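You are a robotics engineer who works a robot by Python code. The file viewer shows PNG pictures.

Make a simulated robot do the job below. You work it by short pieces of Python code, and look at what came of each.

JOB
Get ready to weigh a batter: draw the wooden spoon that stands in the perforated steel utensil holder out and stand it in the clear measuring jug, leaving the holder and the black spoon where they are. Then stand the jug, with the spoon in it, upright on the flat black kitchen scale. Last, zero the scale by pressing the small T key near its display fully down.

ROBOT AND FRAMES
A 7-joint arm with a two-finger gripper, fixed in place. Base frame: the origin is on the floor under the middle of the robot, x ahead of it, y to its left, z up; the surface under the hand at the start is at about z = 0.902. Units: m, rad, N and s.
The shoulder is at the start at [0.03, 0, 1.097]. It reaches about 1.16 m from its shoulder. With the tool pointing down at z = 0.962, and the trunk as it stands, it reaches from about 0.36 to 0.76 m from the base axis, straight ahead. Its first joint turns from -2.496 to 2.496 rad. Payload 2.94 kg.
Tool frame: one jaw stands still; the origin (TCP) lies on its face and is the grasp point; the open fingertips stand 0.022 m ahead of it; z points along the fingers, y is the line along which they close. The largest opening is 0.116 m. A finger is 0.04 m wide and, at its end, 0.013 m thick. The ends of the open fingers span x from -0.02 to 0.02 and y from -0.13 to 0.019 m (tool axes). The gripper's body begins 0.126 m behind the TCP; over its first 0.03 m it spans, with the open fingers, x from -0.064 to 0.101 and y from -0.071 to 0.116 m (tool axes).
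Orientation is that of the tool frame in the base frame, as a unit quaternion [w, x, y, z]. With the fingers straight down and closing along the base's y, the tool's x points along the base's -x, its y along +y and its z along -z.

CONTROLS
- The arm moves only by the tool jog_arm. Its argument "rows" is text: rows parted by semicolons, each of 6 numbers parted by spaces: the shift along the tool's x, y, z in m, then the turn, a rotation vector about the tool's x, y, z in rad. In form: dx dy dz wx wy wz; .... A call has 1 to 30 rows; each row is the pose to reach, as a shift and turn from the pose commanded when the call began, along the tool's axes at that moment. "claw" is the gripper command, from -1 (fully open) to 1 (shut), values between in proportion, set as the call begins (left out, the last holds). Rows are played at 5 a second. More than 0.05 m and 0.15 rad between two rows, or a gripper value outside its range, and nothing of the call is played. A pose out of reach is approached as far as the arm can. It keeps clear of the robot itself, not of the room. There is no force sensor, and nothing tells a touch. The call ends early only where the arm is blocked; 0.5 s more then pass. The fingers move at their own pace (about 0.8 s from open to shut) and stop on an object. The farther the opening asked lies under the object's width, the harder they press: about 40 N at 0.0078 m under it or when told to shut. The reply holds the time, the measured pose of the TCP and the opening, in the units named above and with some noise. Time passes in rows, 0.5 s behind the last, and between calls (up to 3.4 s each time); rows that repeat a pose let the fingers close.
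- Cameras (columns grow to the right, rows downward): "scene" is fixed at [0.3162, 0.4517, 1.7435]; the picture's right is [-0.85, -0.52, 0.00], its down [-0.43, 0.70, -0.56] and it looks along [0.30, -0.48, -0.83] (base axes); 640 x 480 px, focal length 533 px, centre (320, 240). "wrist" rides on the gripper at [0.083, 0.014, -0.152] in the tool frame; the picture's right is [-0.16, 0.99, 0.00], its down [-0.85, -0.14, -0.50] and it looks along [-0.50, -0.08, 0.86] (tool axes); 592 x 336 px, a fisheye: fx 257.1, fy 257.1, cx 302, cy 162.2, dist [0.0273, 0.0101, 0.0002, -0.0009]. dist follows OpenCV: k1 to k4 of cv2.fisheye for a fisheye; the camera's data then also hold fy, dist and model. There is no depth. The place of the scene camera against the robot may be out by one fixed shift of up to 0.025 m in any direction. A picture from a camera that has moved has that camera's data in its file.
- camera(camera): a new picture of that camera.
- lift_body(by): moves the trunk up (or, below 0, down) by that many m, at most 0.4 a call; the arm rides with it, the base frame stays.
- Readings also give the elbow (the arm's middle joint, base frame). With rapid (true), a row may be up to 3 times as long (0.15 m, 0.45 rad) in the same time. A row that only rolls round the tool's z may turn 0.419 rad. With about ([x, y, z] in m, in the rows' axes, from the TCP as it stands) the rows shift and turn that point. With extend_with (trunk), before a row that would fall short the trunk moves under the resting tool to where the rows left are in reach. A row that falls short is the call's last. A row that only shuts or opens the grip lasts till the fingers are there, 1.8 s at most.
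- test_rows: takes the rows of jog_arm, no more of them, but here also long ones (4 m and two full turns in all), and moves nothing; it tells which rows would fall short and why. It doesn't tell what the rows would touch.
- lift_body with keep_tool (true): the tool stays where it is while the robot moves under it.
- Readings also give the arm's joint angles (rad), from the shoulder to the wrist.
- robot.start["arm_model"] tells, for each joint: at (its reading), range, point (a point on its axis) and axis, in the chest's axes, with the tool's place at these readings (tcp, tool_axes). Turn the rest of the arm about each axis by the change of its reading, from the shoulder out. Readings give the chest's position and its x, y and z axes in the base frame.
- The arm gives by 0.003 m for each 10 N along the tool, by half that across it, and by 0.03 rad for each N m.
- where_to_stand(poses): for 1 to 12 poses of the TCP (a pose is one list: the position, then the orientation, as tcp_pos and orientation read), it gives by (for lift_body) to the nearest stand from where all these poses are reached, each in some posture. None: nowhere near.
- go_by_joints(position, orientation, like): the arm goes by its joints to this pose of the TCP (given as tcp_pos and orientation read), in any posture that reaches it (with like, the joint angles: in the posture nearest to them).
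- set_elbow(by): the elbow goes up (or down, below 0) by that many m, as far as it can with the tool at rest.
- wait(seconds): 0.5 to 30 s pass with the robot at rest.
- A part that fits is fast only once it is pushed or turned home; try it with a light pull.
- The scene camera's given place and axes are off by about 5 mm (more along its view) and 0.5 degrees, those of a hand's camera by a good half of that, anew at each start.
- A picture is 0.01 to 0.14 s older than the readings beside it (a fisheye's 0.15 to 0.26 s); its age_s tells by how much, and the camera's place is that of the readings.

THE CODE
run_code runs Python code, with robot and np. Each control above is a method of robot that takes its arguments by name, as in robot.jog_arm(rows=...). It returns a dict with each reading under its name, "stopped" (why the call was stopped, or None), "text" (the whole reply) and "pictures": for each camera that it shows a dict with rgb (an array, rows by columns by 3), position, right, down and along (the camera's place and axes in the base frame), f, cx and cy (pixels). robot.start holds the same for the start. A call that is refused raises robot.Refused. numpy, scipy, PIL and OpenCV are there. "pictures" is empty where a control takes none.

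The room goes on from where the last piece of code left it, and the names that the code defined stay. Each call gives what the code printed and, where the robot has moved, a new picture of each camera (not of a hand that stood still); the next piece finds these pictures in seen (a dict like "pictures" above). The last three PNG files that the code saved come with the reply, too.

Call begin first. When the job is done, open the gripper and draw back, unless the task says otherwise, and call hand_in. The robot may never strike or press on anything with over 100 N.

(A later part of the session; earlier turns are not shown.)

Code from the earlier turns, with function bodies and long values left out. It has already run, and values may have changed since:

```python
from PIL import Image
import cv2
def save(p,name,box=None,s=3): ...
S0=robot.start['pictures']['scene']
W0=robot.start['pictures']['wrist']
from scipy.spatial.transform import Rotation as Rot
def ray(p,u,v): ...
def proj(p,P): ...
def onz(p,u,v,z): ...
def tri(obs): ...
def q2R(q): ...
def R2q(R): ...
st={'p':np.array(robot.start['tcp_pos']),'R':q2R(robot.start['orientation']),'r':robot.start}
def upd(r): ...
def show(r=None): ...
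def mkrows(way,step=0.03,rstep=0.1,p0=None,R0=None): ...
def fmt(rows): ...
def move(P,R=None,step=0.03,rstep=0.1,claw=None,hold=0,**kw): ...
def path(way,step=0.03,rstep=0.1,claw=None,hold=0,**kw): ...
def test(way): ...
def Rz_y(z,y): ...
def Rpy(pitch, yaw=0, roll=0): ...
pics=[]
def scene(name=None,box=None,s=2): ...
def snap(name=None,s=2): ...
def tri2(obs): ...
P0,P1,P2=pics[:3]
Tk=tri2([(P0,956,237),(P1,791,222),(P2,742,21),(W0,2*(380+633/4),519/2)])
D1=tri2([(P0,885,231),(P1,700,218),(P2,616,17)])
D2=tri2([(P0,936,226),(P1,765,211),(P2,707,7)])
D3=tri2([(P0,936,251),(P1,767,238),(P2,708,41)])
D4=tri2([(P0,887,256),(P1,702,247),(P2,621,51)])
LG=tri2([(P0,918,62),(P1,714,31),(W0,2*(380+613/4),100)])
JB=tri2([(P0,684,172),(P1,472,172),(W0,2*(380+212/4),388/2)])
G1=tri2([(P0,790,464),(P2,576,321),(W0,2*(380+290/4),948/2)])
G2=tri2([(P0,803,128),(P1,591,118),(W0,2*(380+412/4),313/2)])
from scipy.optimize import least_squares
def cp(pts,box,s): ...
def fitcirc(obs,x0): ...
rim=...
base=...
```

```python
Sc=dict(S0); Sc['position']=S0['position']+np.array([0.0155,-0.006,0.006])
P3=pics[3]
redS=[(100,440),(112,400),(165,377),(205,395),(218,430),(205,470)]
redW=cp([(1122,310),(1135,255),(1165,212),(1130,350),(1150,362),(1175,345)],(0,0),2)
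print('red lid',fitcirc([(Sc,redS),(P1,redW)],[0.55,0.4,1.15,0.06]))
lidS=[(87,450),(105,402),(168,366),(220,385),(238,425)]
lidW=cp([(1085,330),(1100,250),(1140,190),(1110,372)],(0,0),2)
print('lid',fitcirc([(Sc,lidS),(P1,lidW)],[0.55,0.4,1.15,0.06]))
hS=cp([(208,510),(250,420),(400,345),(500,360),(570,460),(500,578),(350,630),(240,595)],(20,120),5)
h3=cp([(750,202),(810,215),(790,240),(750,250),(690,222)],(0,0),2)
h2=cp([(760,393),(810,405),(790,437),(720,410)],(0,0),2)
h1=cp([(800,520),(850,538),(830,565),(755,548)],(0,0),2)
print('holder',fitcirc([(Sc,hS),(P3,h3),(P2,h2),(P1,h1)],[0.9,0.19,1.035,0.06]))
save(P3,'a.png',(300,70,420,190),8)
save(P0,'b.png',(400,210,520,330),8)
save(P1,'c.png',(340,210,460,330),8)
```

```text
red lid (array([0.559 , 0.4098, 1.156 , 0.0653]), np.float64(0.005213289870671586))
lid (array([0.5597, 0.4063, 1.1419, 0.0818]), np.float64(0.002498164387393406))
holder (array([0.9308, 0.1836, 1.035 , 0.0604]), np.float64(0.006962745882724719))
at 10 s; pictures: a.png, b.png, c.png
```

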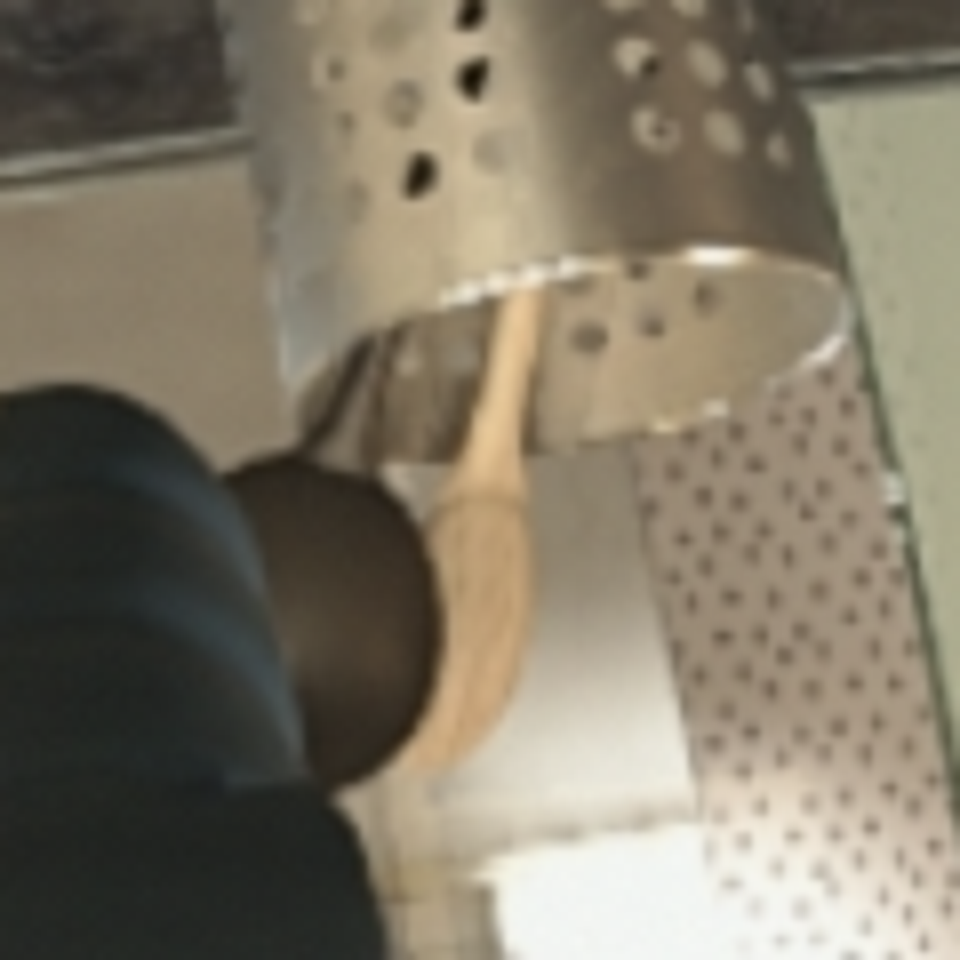

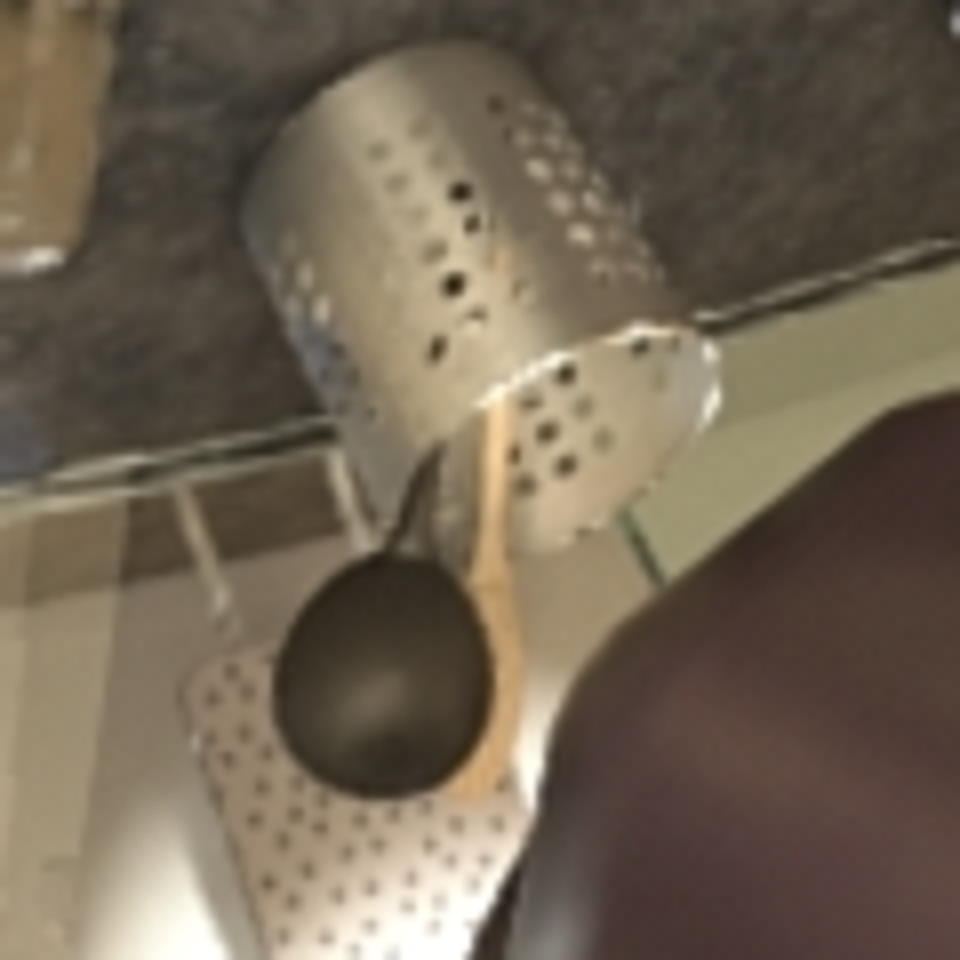

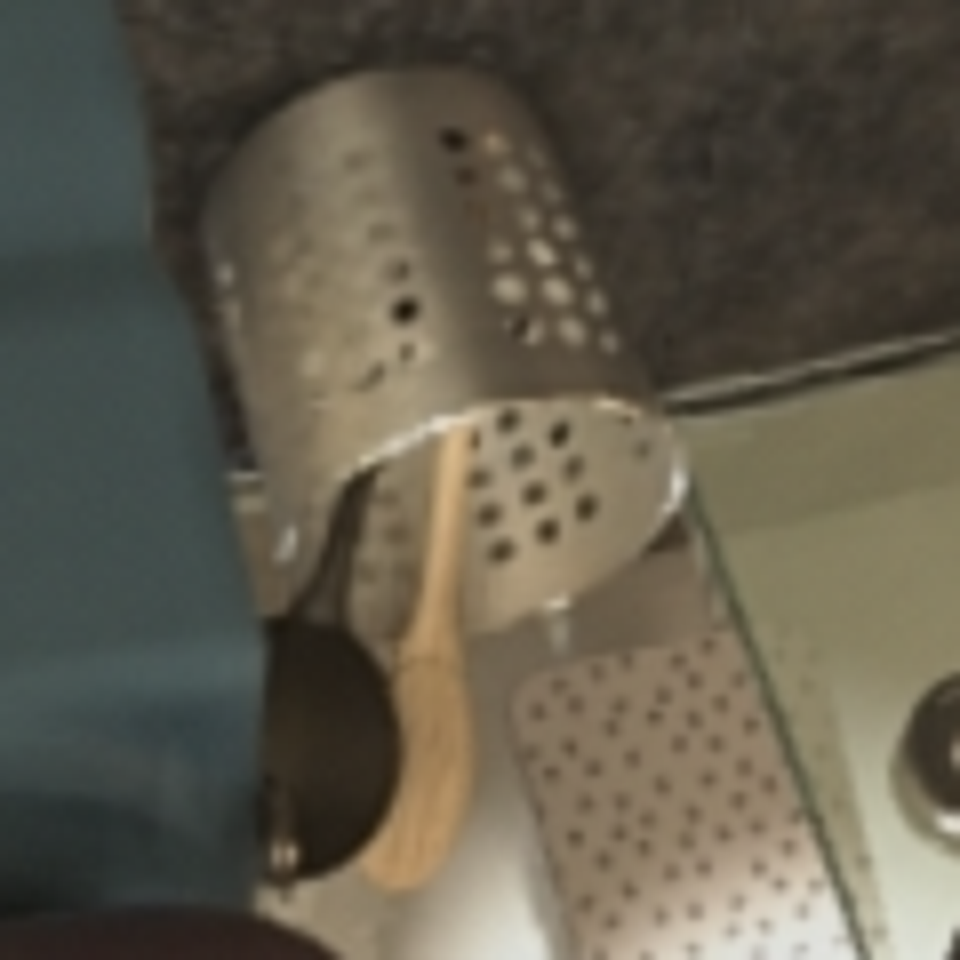

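```python
def T(*obs): return tri([(p,)+cp([uv],box,s)[0] for p,uv,box,s in obs])
bS=((20,120),5);b3=((300,70),8);b0=((400,210),8);b1=((340,210),8)
print('neck',T((Sc,(297,372),*bS),(P3,(483,497),*b3),(P0,(490,582),*b0),(P1,(428,660),*b1)))
print('tip',T((Sc,(200,175),*bS),(P3,(415,775),*b3),(P0,(465,800),*b0),(P1,(390,890),*b1)))
print('black c',T((Sc,(402,235),*bS),(P0,(385,678),*b0)))
print('black neck',T((Sc,(440,350),*bS),(P0,(408,555),*b0),(P3,(335,465),*b3)))
def plane(p,a,b,box,s):
    (u,v),(u2,v2)=cp([a,b],box,s); o,d=ray(p,u,v);o,d2=ray(p,u2,v2);n=np.cross(d,d2);n/=np.linalg.norm(n);return n,n@o
def line(pl,zs):
    A=np.array([n for n,c in pl]);c=np.array([c for n,c in pl])
    out=[]
    for z in zs:
        xy=np.linalg.lstsq(A[:,:2],c-A[:,2]*z,rcond=None)[0]; out.append(np.r_[xy,z]); print(out[-1],A@out[-1]-c)
    return out
pl=[plane(Sc,(425,605),(315,410),*bS),plane(P3,(522,295),(492,460),*b3),plane(P0,(498,410),(490,570),*b0),plane(P1,(456,435),(434,620),*b1)]
line(pl,[0.905,1.0,1.035,1.06,1.1])
pl=[plane(Sc,(495,565),(445,370),*bS),plane(P3,(385,335),(340,450),*b3),plane(P0,(437,455),(410,545),*b0),plane(P1,(362,480),(322,610),*b1)]
line(pl,[0.905,1.0,1.035,1.06,1.1]);
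```

```text
neck (array([0.9848, 0.1691, 1.0433]), [0.0007, 0.0017, 0.0022, 0.0007])
tip (array([1.0225, 0.1478, 1.0997]), [0.0007, 0.0014, 0.0019, 0.0004])
black c (array([0.9758, 0.1174, 1.069 ]), [0.0002, 0.0002])
black neck (array([0.9559, 0.1337, 1.0392]), [0.0011, 0.0015, 0.0017])
[0.8889 0.215  0.905 ] [-0.0005  0.0019 -0.0015  0.    ]
[0.9569 0.1837 1.    ] [-0.0003  0.0015 -0.0008 -0.0005]
[0.9819 0.1722 1.035 ] [-0.0001  0.0013 -0.0005 -0.0007]
[0.9998 0.1639 1.06  ] [-0.0001  0.0012 -0.0004 -0.0008]
[1.0285 0.1507 1.1   ] [ 0.0001  0.001  -0.0001 -0.001 ]
[0.8677 0.2191 0.905 ] [ 0.0019  0.0007  0.0057 -0.0075]
[0.9309 0.1585 1.    ] [ 0.0003  0.0011  0.0006 -0.0018]
[0.9542 0.1362 1.035 ] [-0.0003  0.0013 -0.0013  0.0002]
[0.9708 0.1203 1.06  ] [-0.0007  0.0014 -0.0026  0.0017]
[0.9975 0.0948 1.1   ] [-0.0014  0.0015 -0.0048  0.0041]
at 10 s; pictures: none, as the robot has not moved
```

```python
can=[(P3,cp([(1035,245),(1060,228),(1110,208),(1153,208),(1130,232),(1070,251)],(0,0),2)),
(P2,cp([(1012,410),(1035,375),(1090,345),(1102,360),(1070,398),(1030,415)],(0,0),2)),
(P1,cp([(1030,512),(1050,470),(1090,448),(1100,465),(1075,505),(1045,518)],(0,0),2)),
(P0,cp([(1118,495),(1135,460),(1165,432),(1175,450),(1150,490)],(0,0),2))]
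print('canister top',fitcirc(can,[0.88,0.47,1.08,0.05]))
print('canister top c',tri2([(P3,1093,229),(P2,1057,380),(P1,1065,484),(P0,1147,465)]))
print('small glass',tri2([(P2,995,185),(P1,992,335),(P0,1090,335),(Sc,165,838)]))
S3=scene()
def tw(pts,p=None,R=None):
    p=st['p'] if p is None else p;R=st['R'] if R is None else R
    return p+np.atleast_2d(pts)@R.T
def fixS(S):
    S=dict(S);S['position']=S['position']+np.array([0.0155,-0.006,0.006]);return S
def overlay(p,name,groups,box=None,s=3):
    box=box or (0,0,p['rgb'].shape[1],p['rgb'].shape[0])
    im=np.array(Image.fromarray(p['rgb']).crop(box).resize((int((box[2]-box[0])*s),int((box[3]-box[1])*s)),Image.BICUBIC))
    for pts,col in groups:
        for u,v in proj(p,pts):
            if np.isfinite(u) and abs(u)<5000 and abs(v)<5000:
                cv2.circle(im,(int(round((u+.5-box[0])*s)),int(round((v+.5-box[1])*s))),2,col,-1)
    Image.fromarray(im).save(name)
def seg(a,b,n=12): return np.linspace(a,b,n)
def rect(x0,x1,y0,y1,z): return np.vstack([seg([x0,y0,z],[x1,y0,z]),seg([x1,y0,z],[x1,y1,z]),seg([x1,y1,z],[x0,y1,z]),seg([x0,y1,z],[x0,y0,z])])
overlay(fixS(S3),'a.png',[(tw(rect(-.064,.101,-.071,.116,-.126)),(255,0,0)),(tw(rect(-.02,.02,-.13,.019,.022)),(0,255,0)),(tw(seg([0,0,0],[0,0,-.3],31)),(0,255,255))],(190,90,420,290),5)
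move([0.72,0.04,1.17],Rpy(85))
snap('b.png')
```

```text
canister top (array([0.8568, 0.4819, 1.091 , 0.0633]), np.float64(0.026152263787539654))
canister top c (array([0.8616, 0.488 , 1.0851]), [0.0021, 0.0022, 0.0037, 0.0039])
small glass (array([0.7447, 0.4393, 0.9396]), [0.0051, 0.0025, 0.0026, 0.0099])
t 12.4 p [0.7198, 0.038, 1.1701] q [0.675, 0.0, 0.738, 0.002] open 0.1159 stopped None
  j [-0.117, 0.215, -0.106, 0.62, 0.225, -0.48, 0.168] elbow [0.3564, 0.0738, 1.4165] trunk [-0.275, 0.215]
pic 4 [0.7199 0.0381 1.1699] [0.5622 0.0529 1.1015]
at 13 s; pictures: scene, wrist, a.png, b.png
```

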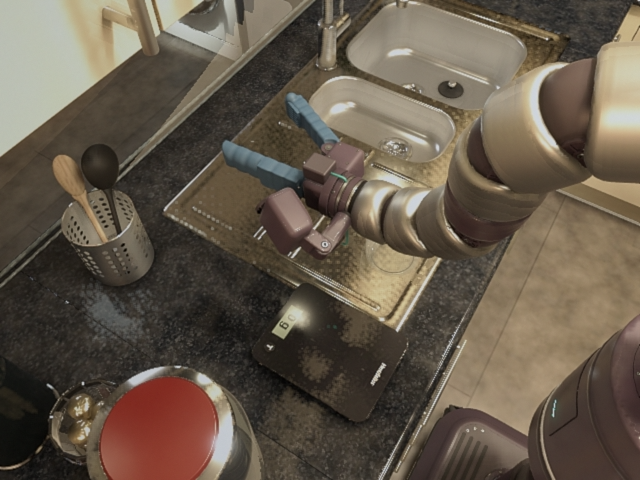

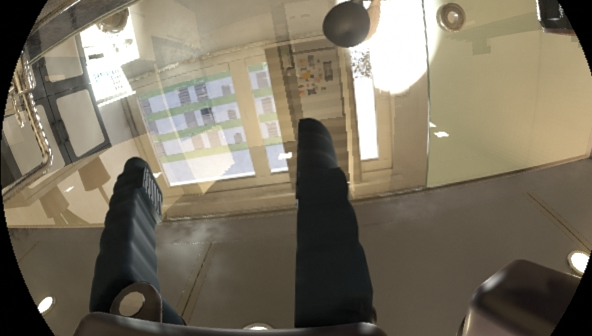

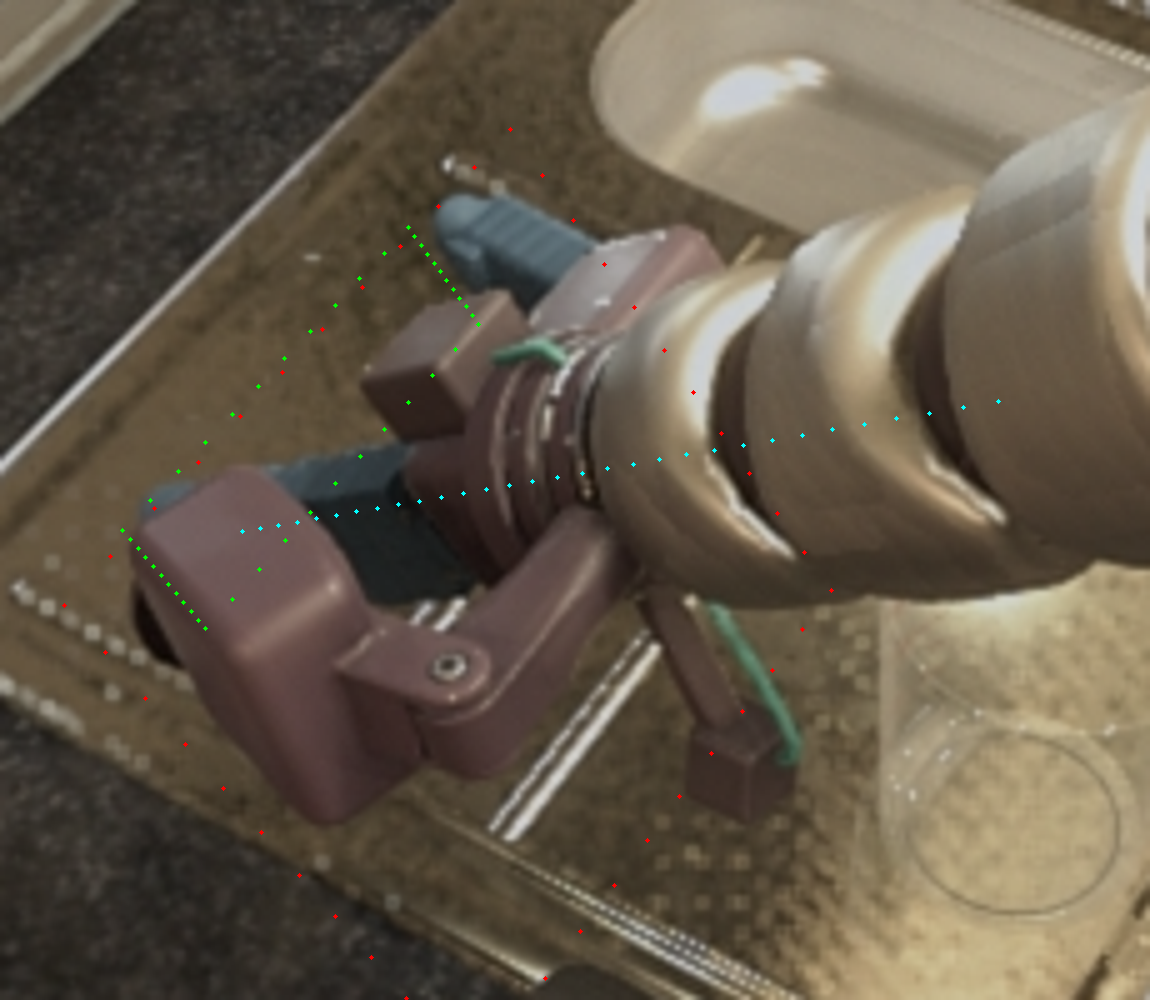

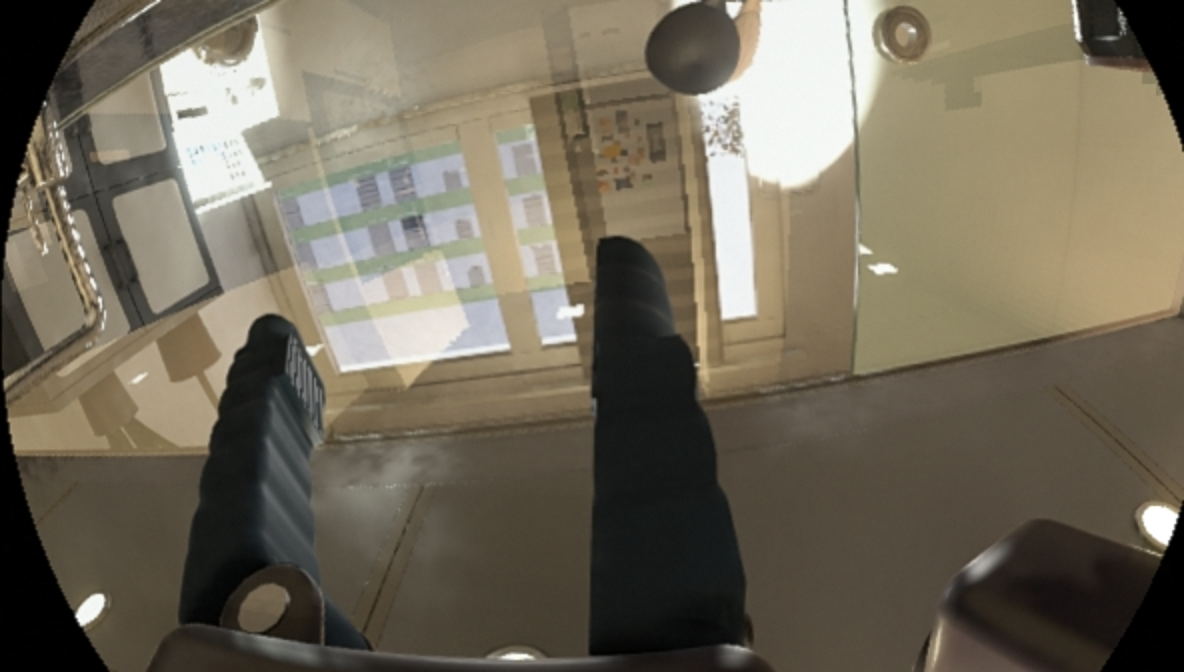

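```python
P4=pics[4]
for uv in [(855,375),(500,425),(1100,332)]:
    o,d=ray(P4,uv[0]/2,uv[1]/2); print(o+d*(1.075-o[0])/d[0])
S4=fixS(scene())
am=robot.start['arm_model']
def fk(q,chest,cax=np.eye(3)):
    Rm=np.eye(3);t=np.zeros(3);pts=[]
    for i in range(7):
        a=np.array(am['axis'][i]);c=np.array(am['point'][i])
        pts.append(Rm@c+t)
        Ri=Rot.from_rotvec(a*(q[i]-am['at'][i])).as_matrix()
        t=Rm@(c-Ri@c)+t;Rm=Rm@Ri
    p=Rm@np.array(am['tcp'])+t;R=Rm@np.array(am['tool_axes']).T
    return chest+cax.T@p,cax.T@R,chest+np.array(pts)@cax
r=st['r'];print(fk(r['joint angles'],np.array(r['chest position']),np.array(r['chest axes'])),st['p'],st['R'])
overlay(S4,'a.png',[(tw(rect(-.064,.101,-.071,.116,-.126)),(255,0,0)),(tw(rect(-.02,.02,-.13,.019,.022)),(0,255,0)),(tw(seg([0,0,0],[0,0,-.3],31)),(0,255,255))],(190,80,420,280),5)
```

```text
[1.075  0.3033 1.4584]
[ 1.075 -0.146  1.456]
[1.075  0.7556 1.4742]
(array([0.5556, 0.0382, 1.273 ]), array([[-0.0856, -0.0012,  0.9963],
       [ 0.0007,  1.    ,  0.0013],
       [-0.9963,  0.0008, -0.0856]]), array([[0.031 , 0.0026, 1.0981],
       [0.0632, 0.0066, 1.3151],
       [0.1454, 0.0037, 1.423 ],
       [0.366 , 0.0776, 1.5284],
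       [0.3691, 0.0665, 1.4612],
       [0.2935, 0.0378, 1.2955],
       [0.3533, 0.0379, 1.2904]])) [0.7199 0.0381 1.1699] [[-0.0862 -0.0027  0.9963]
 [ 0.0027  1.      0.0029]
 [-0.9963  0.0029 -0.0862]]
at 13 s; pictures: a.png
```

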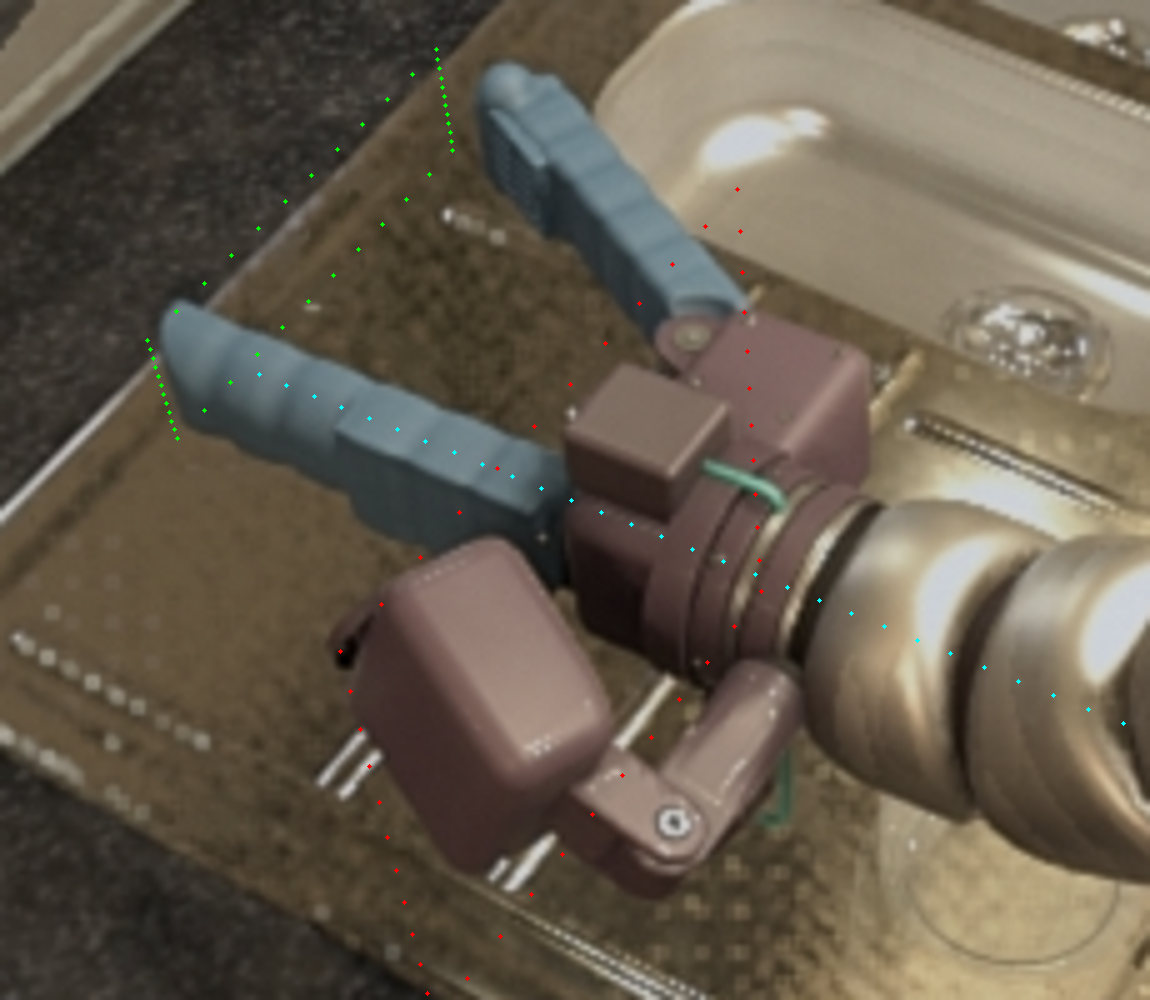

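```python
def cl(w): return float(np.clip(1-2*w/0.116,-1,1))
test([([0.80,0.15,1.14],Rpy(60,-10)),([0.87,0.215,1.11],Rpy(52,-24)),([0.9685,0.177,1.02],Rpy(45,-26))])
move([0.80,0.15,1.14],Rpy(60,-10),claw=cl(0.06))
snap('a.png')
move([0.87,0.215,1.11],Rpy(52,-24))
snap('b.png')
```

```text
would fall short: row 3 (row 3: the arm can't take that pose from this posture; short by 0.087 m and 0.07 rad; no clear posture reaches the last pose from here; it does with the tool turned by [0.035, -0.227, 0.14] rad about the base axes; with extend_with the robot looks for a place from which the rows are in reach)
t 14.5 p [0.8025, 0.1501, 1.1384] q [0.497, 0.076, 0.863, -0.046] open 0.0598 stopped None
  j [-0.278, 0.258, -0.127, 0.396, 1.34, -0.147, -0.805] elbow [0.38, 0.1642, 1.4488] trunk [-0.275, 0.215]
pic 5 [0.8027 0.15   1.1383] [0.6343 0.192  1.1431]
t 16.4 p [0.8689, 0.2158, 1.1098] q [0.427, 0.187, 0.88, -0.091] open 0.0598 stopped None
  j [-0.653, 0.421, 0.11, 0.126, 2.197, -0.3, -1.868] elbow [0.443, 0.2338, 1.3628] trunk [-0.275, 0.215]
pic 6 [0.8692 0.216  1.1091] [0.719  0.2987 1.1389]
at 17 s; pictures: scene, wrist, a.png, b.png
```

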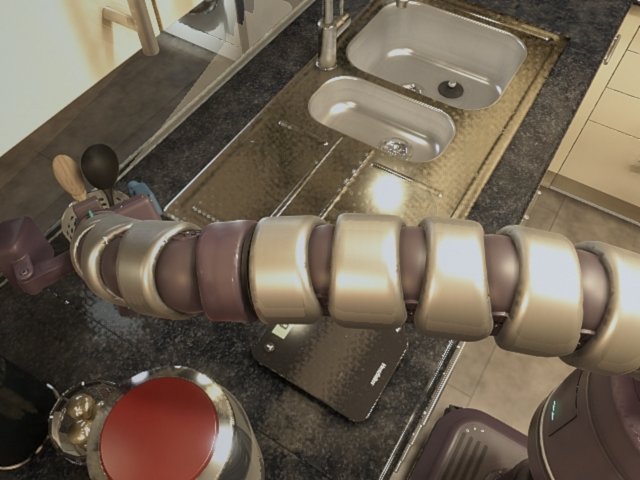

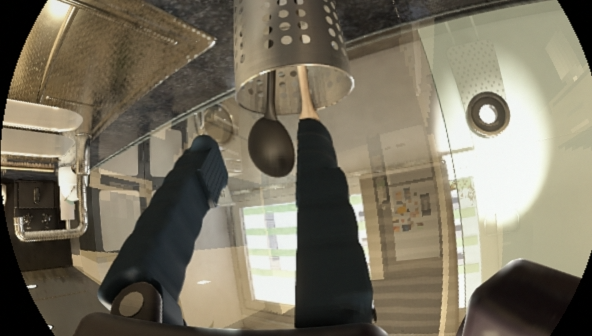

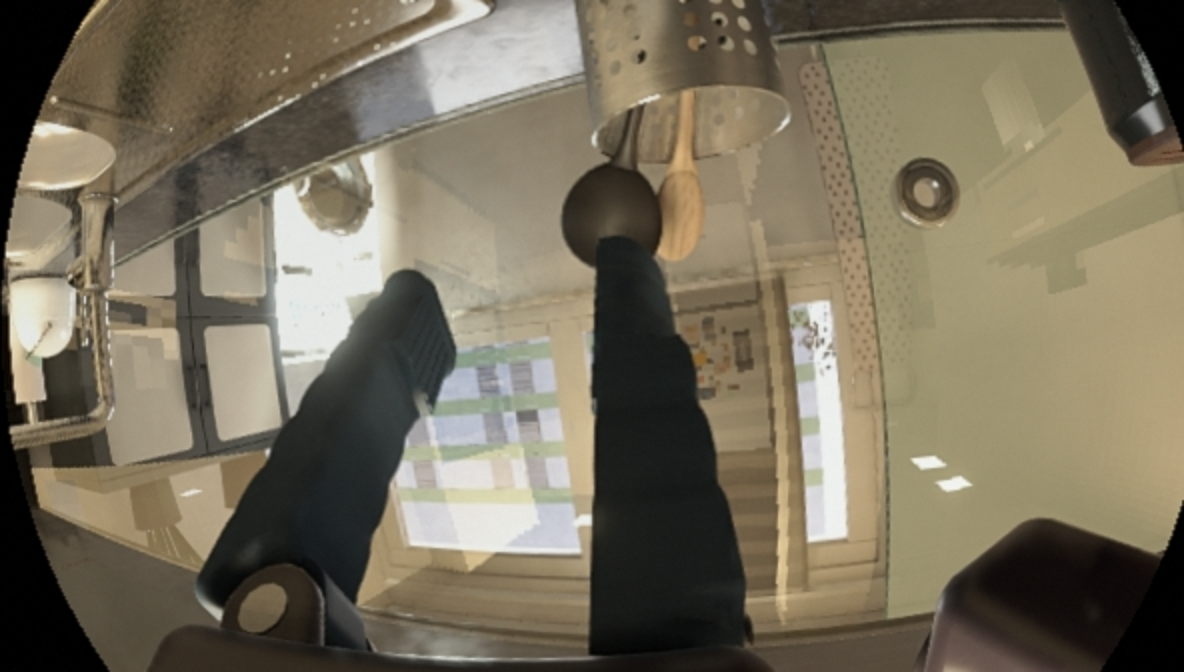

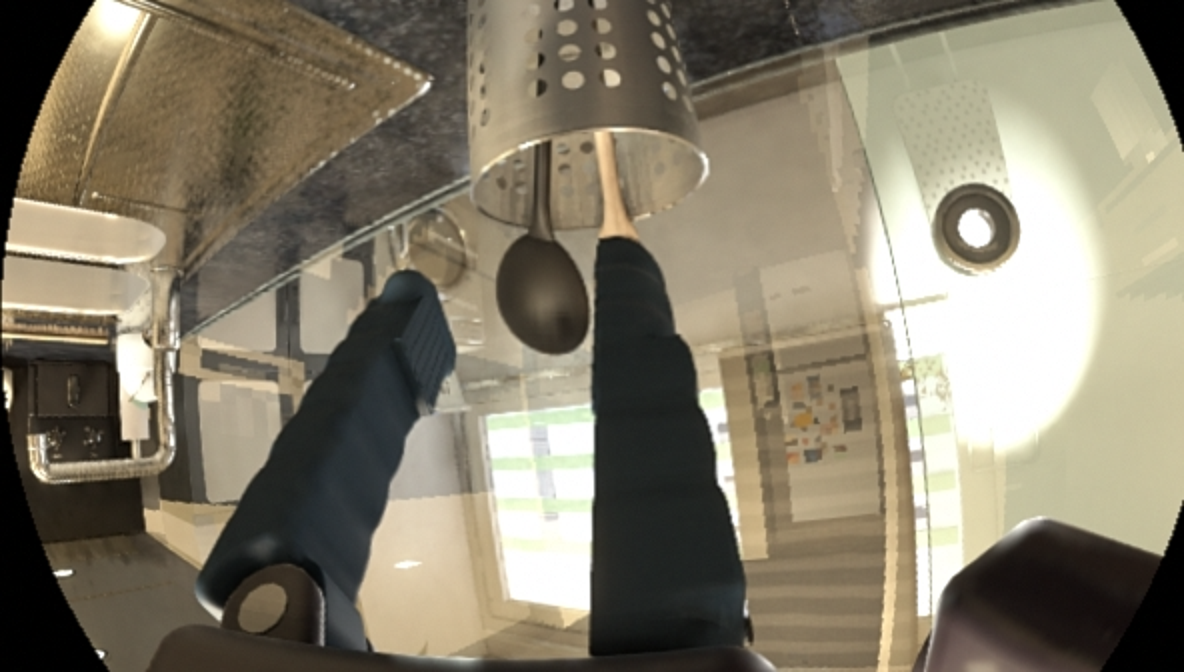

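```python
move([0.87,0.245,1.115],Rpy(52,-22))
P7=snap()
save(P7,'a.png',(200,30,380,200),6)
save(pics[6],'b.png',(200,30,380,200),6)
save(pics[5],'c.png',(260,10,420,150),6)
G=np.array([0.9685,0.177,1.02])
for pitch in (40,50,60,70):
    for yaw in (-26,-15,0,10):
        r=robot.where_to_stand(poses=[list(G)+R2q(Rpy(pitch,yaw))])
        print(pitch,yaw,r['text'][:150])
```

```text
t 17.7 p [0.8693, 0.2448, 1.1151] q [0.43, 0.174, 0.882, -0.083] open 0.0598 stopped None
  j [-0.641, 0.433, 0.079, 0.103, 2.251, -0.316, -1.909] elbow [0.4435, 0.2493, 1.3555] trunk [-0.275, 0.215]
pic 7 [0.8697 0.2451 1.1149] [0.7172 0.323  1.1431]
40 -26 by: None
40 -15 by: None
40 0 by: None
40 10 by: None
50 -26 by: None
50 -15 by: None
50 0 by: 0.0
50 10 by: 0.0
60 -26 by: None
60 -15 by: 0.0
60 0 by: 0.0
60 10 by: 0.0
70 -26 by: None
70 -15 by: 0.0
70 0 by: 0.0
70 10 by: 0.0
at 18 s; pictures: scene, wrist, a.png, b.png, c.png
```

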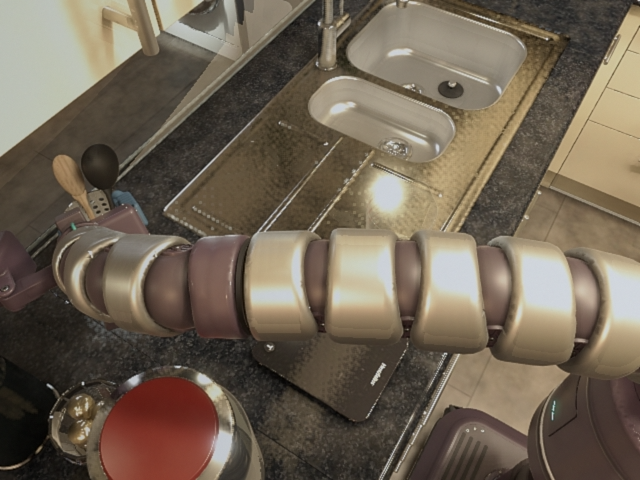

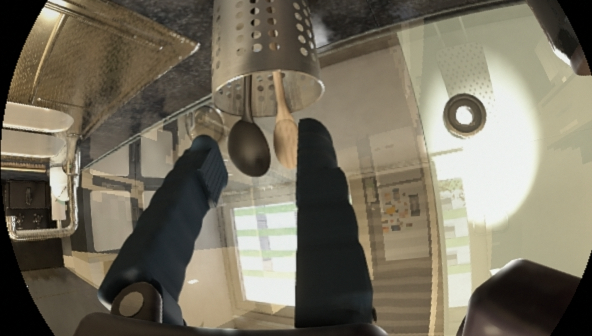

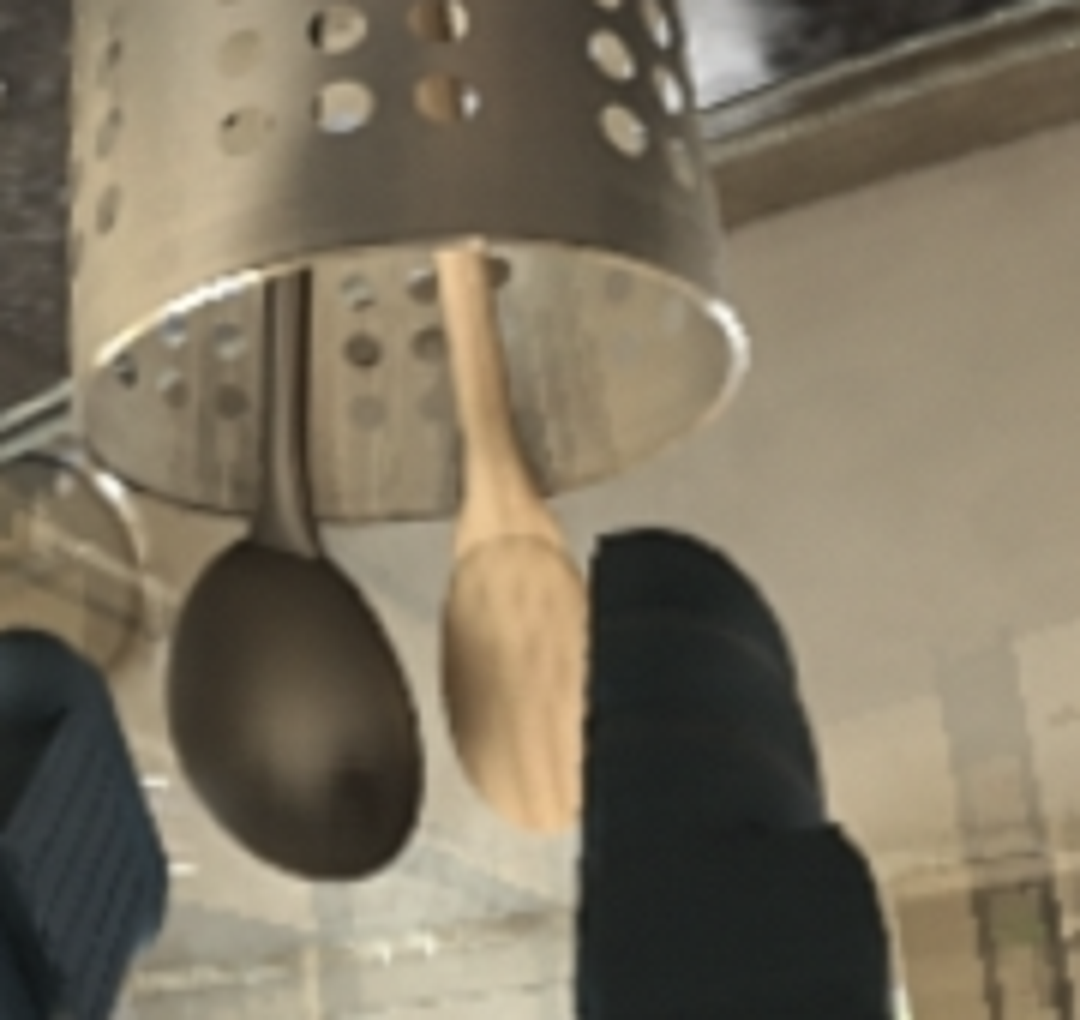

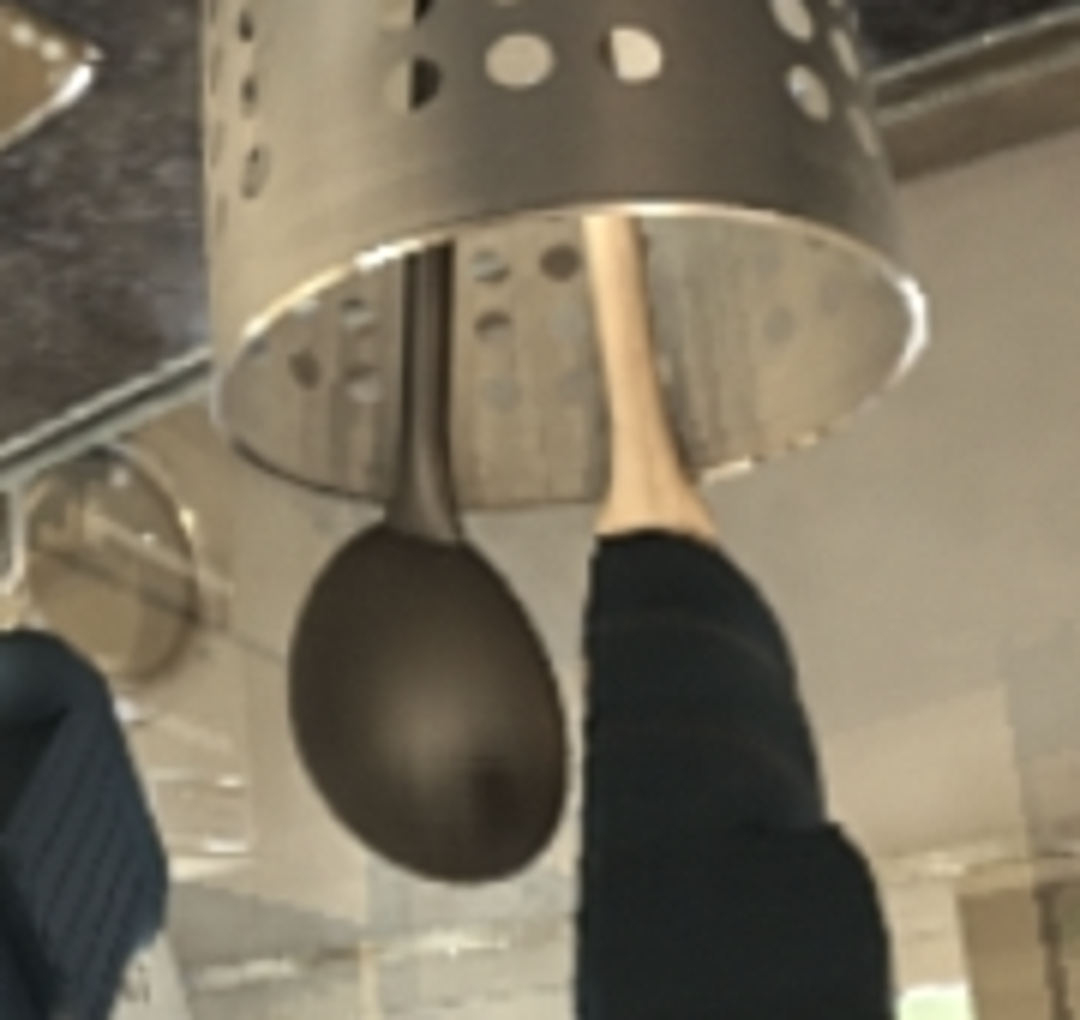

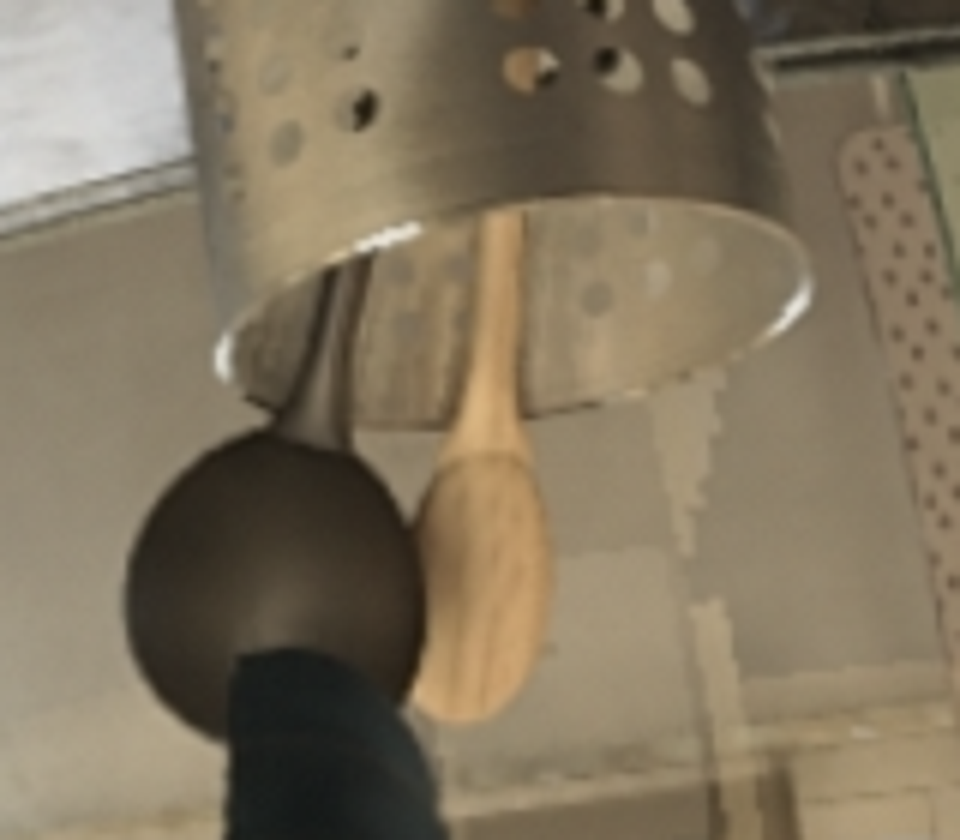

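```python
P5,P6,P7=pics[5:8]
b7=((200,30),6);b6=b7;b5=((260,10),6)
def circfit3(obs,x0):
    th=np.linspace(0,2*np.pi,1441)
    def f(x):
        C=np.stack([x[0]+x[3]*np.cos(th),x[1]+x[3]*np.sin(th),x[2]+0*th],1);res=[]
        for p,pts in obs:
            uv=proj(p,C)
            for q in pts:
                d=uv-np.array(q);i=np.argmin((d**2).sum(1));t=uv[(i+1)%1440]-uv[(i-1)%1440];t/=np.linalg.norm(t)
                res.append(d[i,0]*t[1]-d[i,1]*t[0])
        return np.array(res)
    r=least_squares(f,x0,diff_step=1e-4);return r.x,np.round(r.fun,1)
h7=cp([(78,410),(110,350),(230,285),(400,243),(560,248),(680,288),(742,350),(700,420),(600,478),(390,520),(200,503),(120,470)],*b7)
h6=cp([(215,410),(255,330),(380,255),(540,213),(700,207),(850,245),(922,315),(880,390),(730,470),(530,507),(330,495),(245,455)],*b6)
h5=cp([(222,360),(270,300),(390,237),(560,198),(700,202),(780,235),(808,280),(770,335),(620,398),(400,428),(260,402)],*b5)
HC,res=circfit3([(P7,h7),(P6,h6),(P5,h5),(P3,h3),(P2,h2),(P1,h1)],[0.93,0.184,1.035,0.06]);print(HC,res)
NK=T((P7,(508,540),*b7),(P5,(487,455),*b5),(P3,(483,497),*b3),(P0,(490,582),*b0),(P1,(428,660),*b1));print('neck',NK)
TP=T((P7,(550,833),*b7),(P5,(458,722),*b5),(P3,(415,775),*b3),(P0,(465,800),*b0),(P1,(390,890),*b1));print('tip',TP)
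pl=[plane(P7,(462,260),(490,450),*b7),plane(P6,(610,225),(646,450),*b6),plane(P5,(502,220),(492,390),*b5),plane(P3,(522,295),(492,460),*b3),plane(P0,(498,410),(490,570),*b0),plane(P1,(456,435),(434,620),*b1)]
WL=line(pl,[0.905,0.99,1.02,1.035,1.1])
pl=[plane(P7,(288,285),(286,490),*b7),plane(P6,(428,255),(424,480),*b6),plane(P5,(348,270),(322,400),*b5),plane(P0,(437,455),(410,545),*b0),plane(P1,(362,480),(322,610),*b1)]
BL=line(pl,[0.905,0.99,1.02,1.035,1.1])
print('black neck',T((P7,(283,548),*b7),(P6,(420,533),*b6),(P5,(310,440),*b5),(P0,(408,555),*b0)))
print('black c',T((P7,(295,712),*b7),(P6,(428,705),*b6),(P5,(275,590),*b5),(P0,(385,678),*b0),(P4,(693,47),(0,0),2)))
print('black c w scene',T((P7,(295,712),*b7),(P6,(428,705),*b6),(P5,(275,590),*b5),(P0,(385,678),*b0),(Sc,(402,235),*bS)))
def wid(p,a,b,box,s,X):
    (u,v),(u2,v2)=cp([a,b],box,s);o,d=ray(p,u,v);o,d2=ray(p,u2,v2);return np.arccos(d@d2)*np.linalg.norm(X-o)
print('handle w',wid(P6,(590,280),(645,272),*b6,WL[1]),wid(P6,(610,420),(672,410),*b6,WL[2]),'neck',wid(P7,(452,555),(570,545),*b7,NK[0]),'bowl',wid(P5,(412,590),(552,600),*b5,(NK[0]+TP[0])/2))
print('black w',wid(P6,(402,350),(452,350),*b6,BL[2]),wid(P6,(290,690),(568,730),*b6,np.array([.976,.117,1.069])))
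```

```text
[0.9325 0.1836 1.0334 0.0593] [ 0.1  1.2  0.8  1.5  0.9 -0.3 -0.  -1.2 -0.5 -0.7 -1.8 -2.1  0.5 -0.8
 -0.8 -0.7 -0.7 -1.1  0.7  0.4  1.1  1.1  1.1  0.7  0.4 -0.5 -0.   0.5
  0.2 -0.9 -0.7  0.2  0.2  0.1 -0.4  1.  -0.7  2.   0.6  0.1  0.3  1.
  0.9 -2.   1.4 -0.3  0.   0.7]
neck (array([0.9848, 0.1692, 1.043 ]), [0.0007, 0.0002, 0.002, 0.0019, 0.0009])
tip (array([1.0234, 0.1482, 1.0993]), [0.0006, 0.0006, 0.0018, 0.0019, 0.0001])
[0.8924 0.2151 0.905 ] [ 0.0017 -0.0016 -0.0014  0.002  -0.0007  0.0001]
[0.9498 0.1869 0.99  ] [ 0.     -0.0001 -0.0005  0.0016 -0.0008 -0.0003]
[0.9701 0.177  1.02  ] [-0.0006  0.0004 -0.0001  0.0014 -0.0008 -0.0005]
[0.9802 0.172  1.035 ] [-0.0008  0.0007  0.      0.0014 -0.0008 -0.0005]
[1.0241 0.1505 1.1   ] [-0.0021  0.0019  0.0007  0.001  -0.0008 -0.0008]
[0.8698 0.2156 0.905 ] [ 0.0031  0.0014 -0.0068  0.0086 -0.0046]
[0.9254 0.1635 0.99  ] [ 0.0007  0.0005 -0.0017  0.0023 -0.0013]
[0.945  0.1451 1.02  ] [-0.0002  0.0002  0.0001  0.0001 -0.0002]
[0.9548 0.1359 1.035 ] [-0.0006 -0.      0.001  -0.001   0.0004]
[0.9973 0.0961 1.1   ] [-0.0024 -0.0007  0.0049 -0.0059  0.0029]
black neck (array([0.9563, 0.1329, 1.04  ]), [0.0004, 0.0014, 0.0009, 0.0016])
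black c (array([0.9731, 0.1184, 1.0702]), [0.0006, 0.0011, 0.0019, 0.0019, 0.0029])
black c w scene (array([0.9752, 0.1171, 1.0693]), [0.0004, 0.0015, 0.0012, 0.0002, 0.0005])
handle w 0.01045422549402231 0.012206395986825607 neck 0.02477150627814816 bowl 0.03404313876888862
black w 0.009491022382090127 0.058592814006316045
at 18 s; pictures: none, as the robot has not moved
```

```python
move([0.84,0.14,1.15],Rpy(62,-5),claw=cl(0.024),hold=2)
P8=snap('a.png')
S8=fixS(scene())
overlay(S8,'b.png',[(tw(rect(-.02,.02,-.037,.019,.022)),(0,255,0)),(tw(seg([0,0,0],[0,0,-.12],13)),(0,255,255))],(80,110,260,270),6)
def totool(p):
    q=dict(p);R=p['R']
    q['position']=R.T@(p['position']-p['tcp'])
    for k in('right','down','along'):q[k]=R.T@p[k]
    return q
WT=totool(P8);print(WT['position'],WT['right'],WT['down'],WT['along'])
def onx(p,u,v,x):
    o,d=ray(p,u,v); return o+d*(x-o[0])/d[0]
for uv in [(599,239),(620,236),(645,250),(662,280),(673,335),(695,360),(698,400),(720,485),(745,580),(594,300),(592,400),(590,600)]:
    print(uv,onx(WT,uv[0]/2-.25,uv[1]/2-.25,0.02),onx(WT,uv[0]/2-.25,uv[1]/2-.25,0.0))
```

```text
t 19.9 p [0.8391, 0.1387, 1.1515] q [0.513, 0.034, 0.857, -0.023] open 0.0241 stopped None
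  j [-0.567, 0.262, 0.271, 0.368, 0.845, -0.175, -1.007] elbow [0.4102, 0.0928, 1.4409] trunk [-0.275, 0.215]
pic 8 [0.8389 0.1384 1.1513] [0.6677 0.1668 1.1498]
[ 0.0829  0.0143 -0.1518] [-0.1676  0.9859  0.002 ] [-0.8519 -0.1439 -0.5037] [-0.4963 -0.0862  0.8638]
(599, 239) [0.02   0.0013 0.0184] [ 0.     -0.0029  0.0724]
(620, 236) [0.02   0.0087 0.0181] [0.     0.007  0.0721]
(645, 250) [0.02   0.0164 0.0018] [0.     0.0171 0.0506]
(662, 280) [ 0.02    0.0196 -0.0219] [0.     0.0213 0.0193]
(673, 335) [ 0.02    0.0193 -0.0514] [ 0.      0.0209 -0.0195]
(695, 360) [ 0.02    0.0228 -0.0625] [ 0.      0.0255 -0.0342]
(698, 400) [ 0.02    0.0215 -0.0758] [ 0.      0.0238 -0.0516]
(720, 485) [ 0.02    0.0219 -0.0976] [ 0.      0.0244 -0.0804]
(745, 580) [ 0.02    0.0226 -0.1154] [ 0.      0.0252 -0.1038]
(594, 300) [ 0.02    0.0004 -0.028 ] [ 0.     -0.004   0.0114]
(592, 400) [ 0.02    0.0009 -0.0713] [ 0.     -0.0034 -0.0457]
(590, 600) [ 0.02    0.0015 -0.1157] [ 0.     -0.0026 -0.1042]
at 20 s; pictures: scene, wrist, a.png, b.png
```

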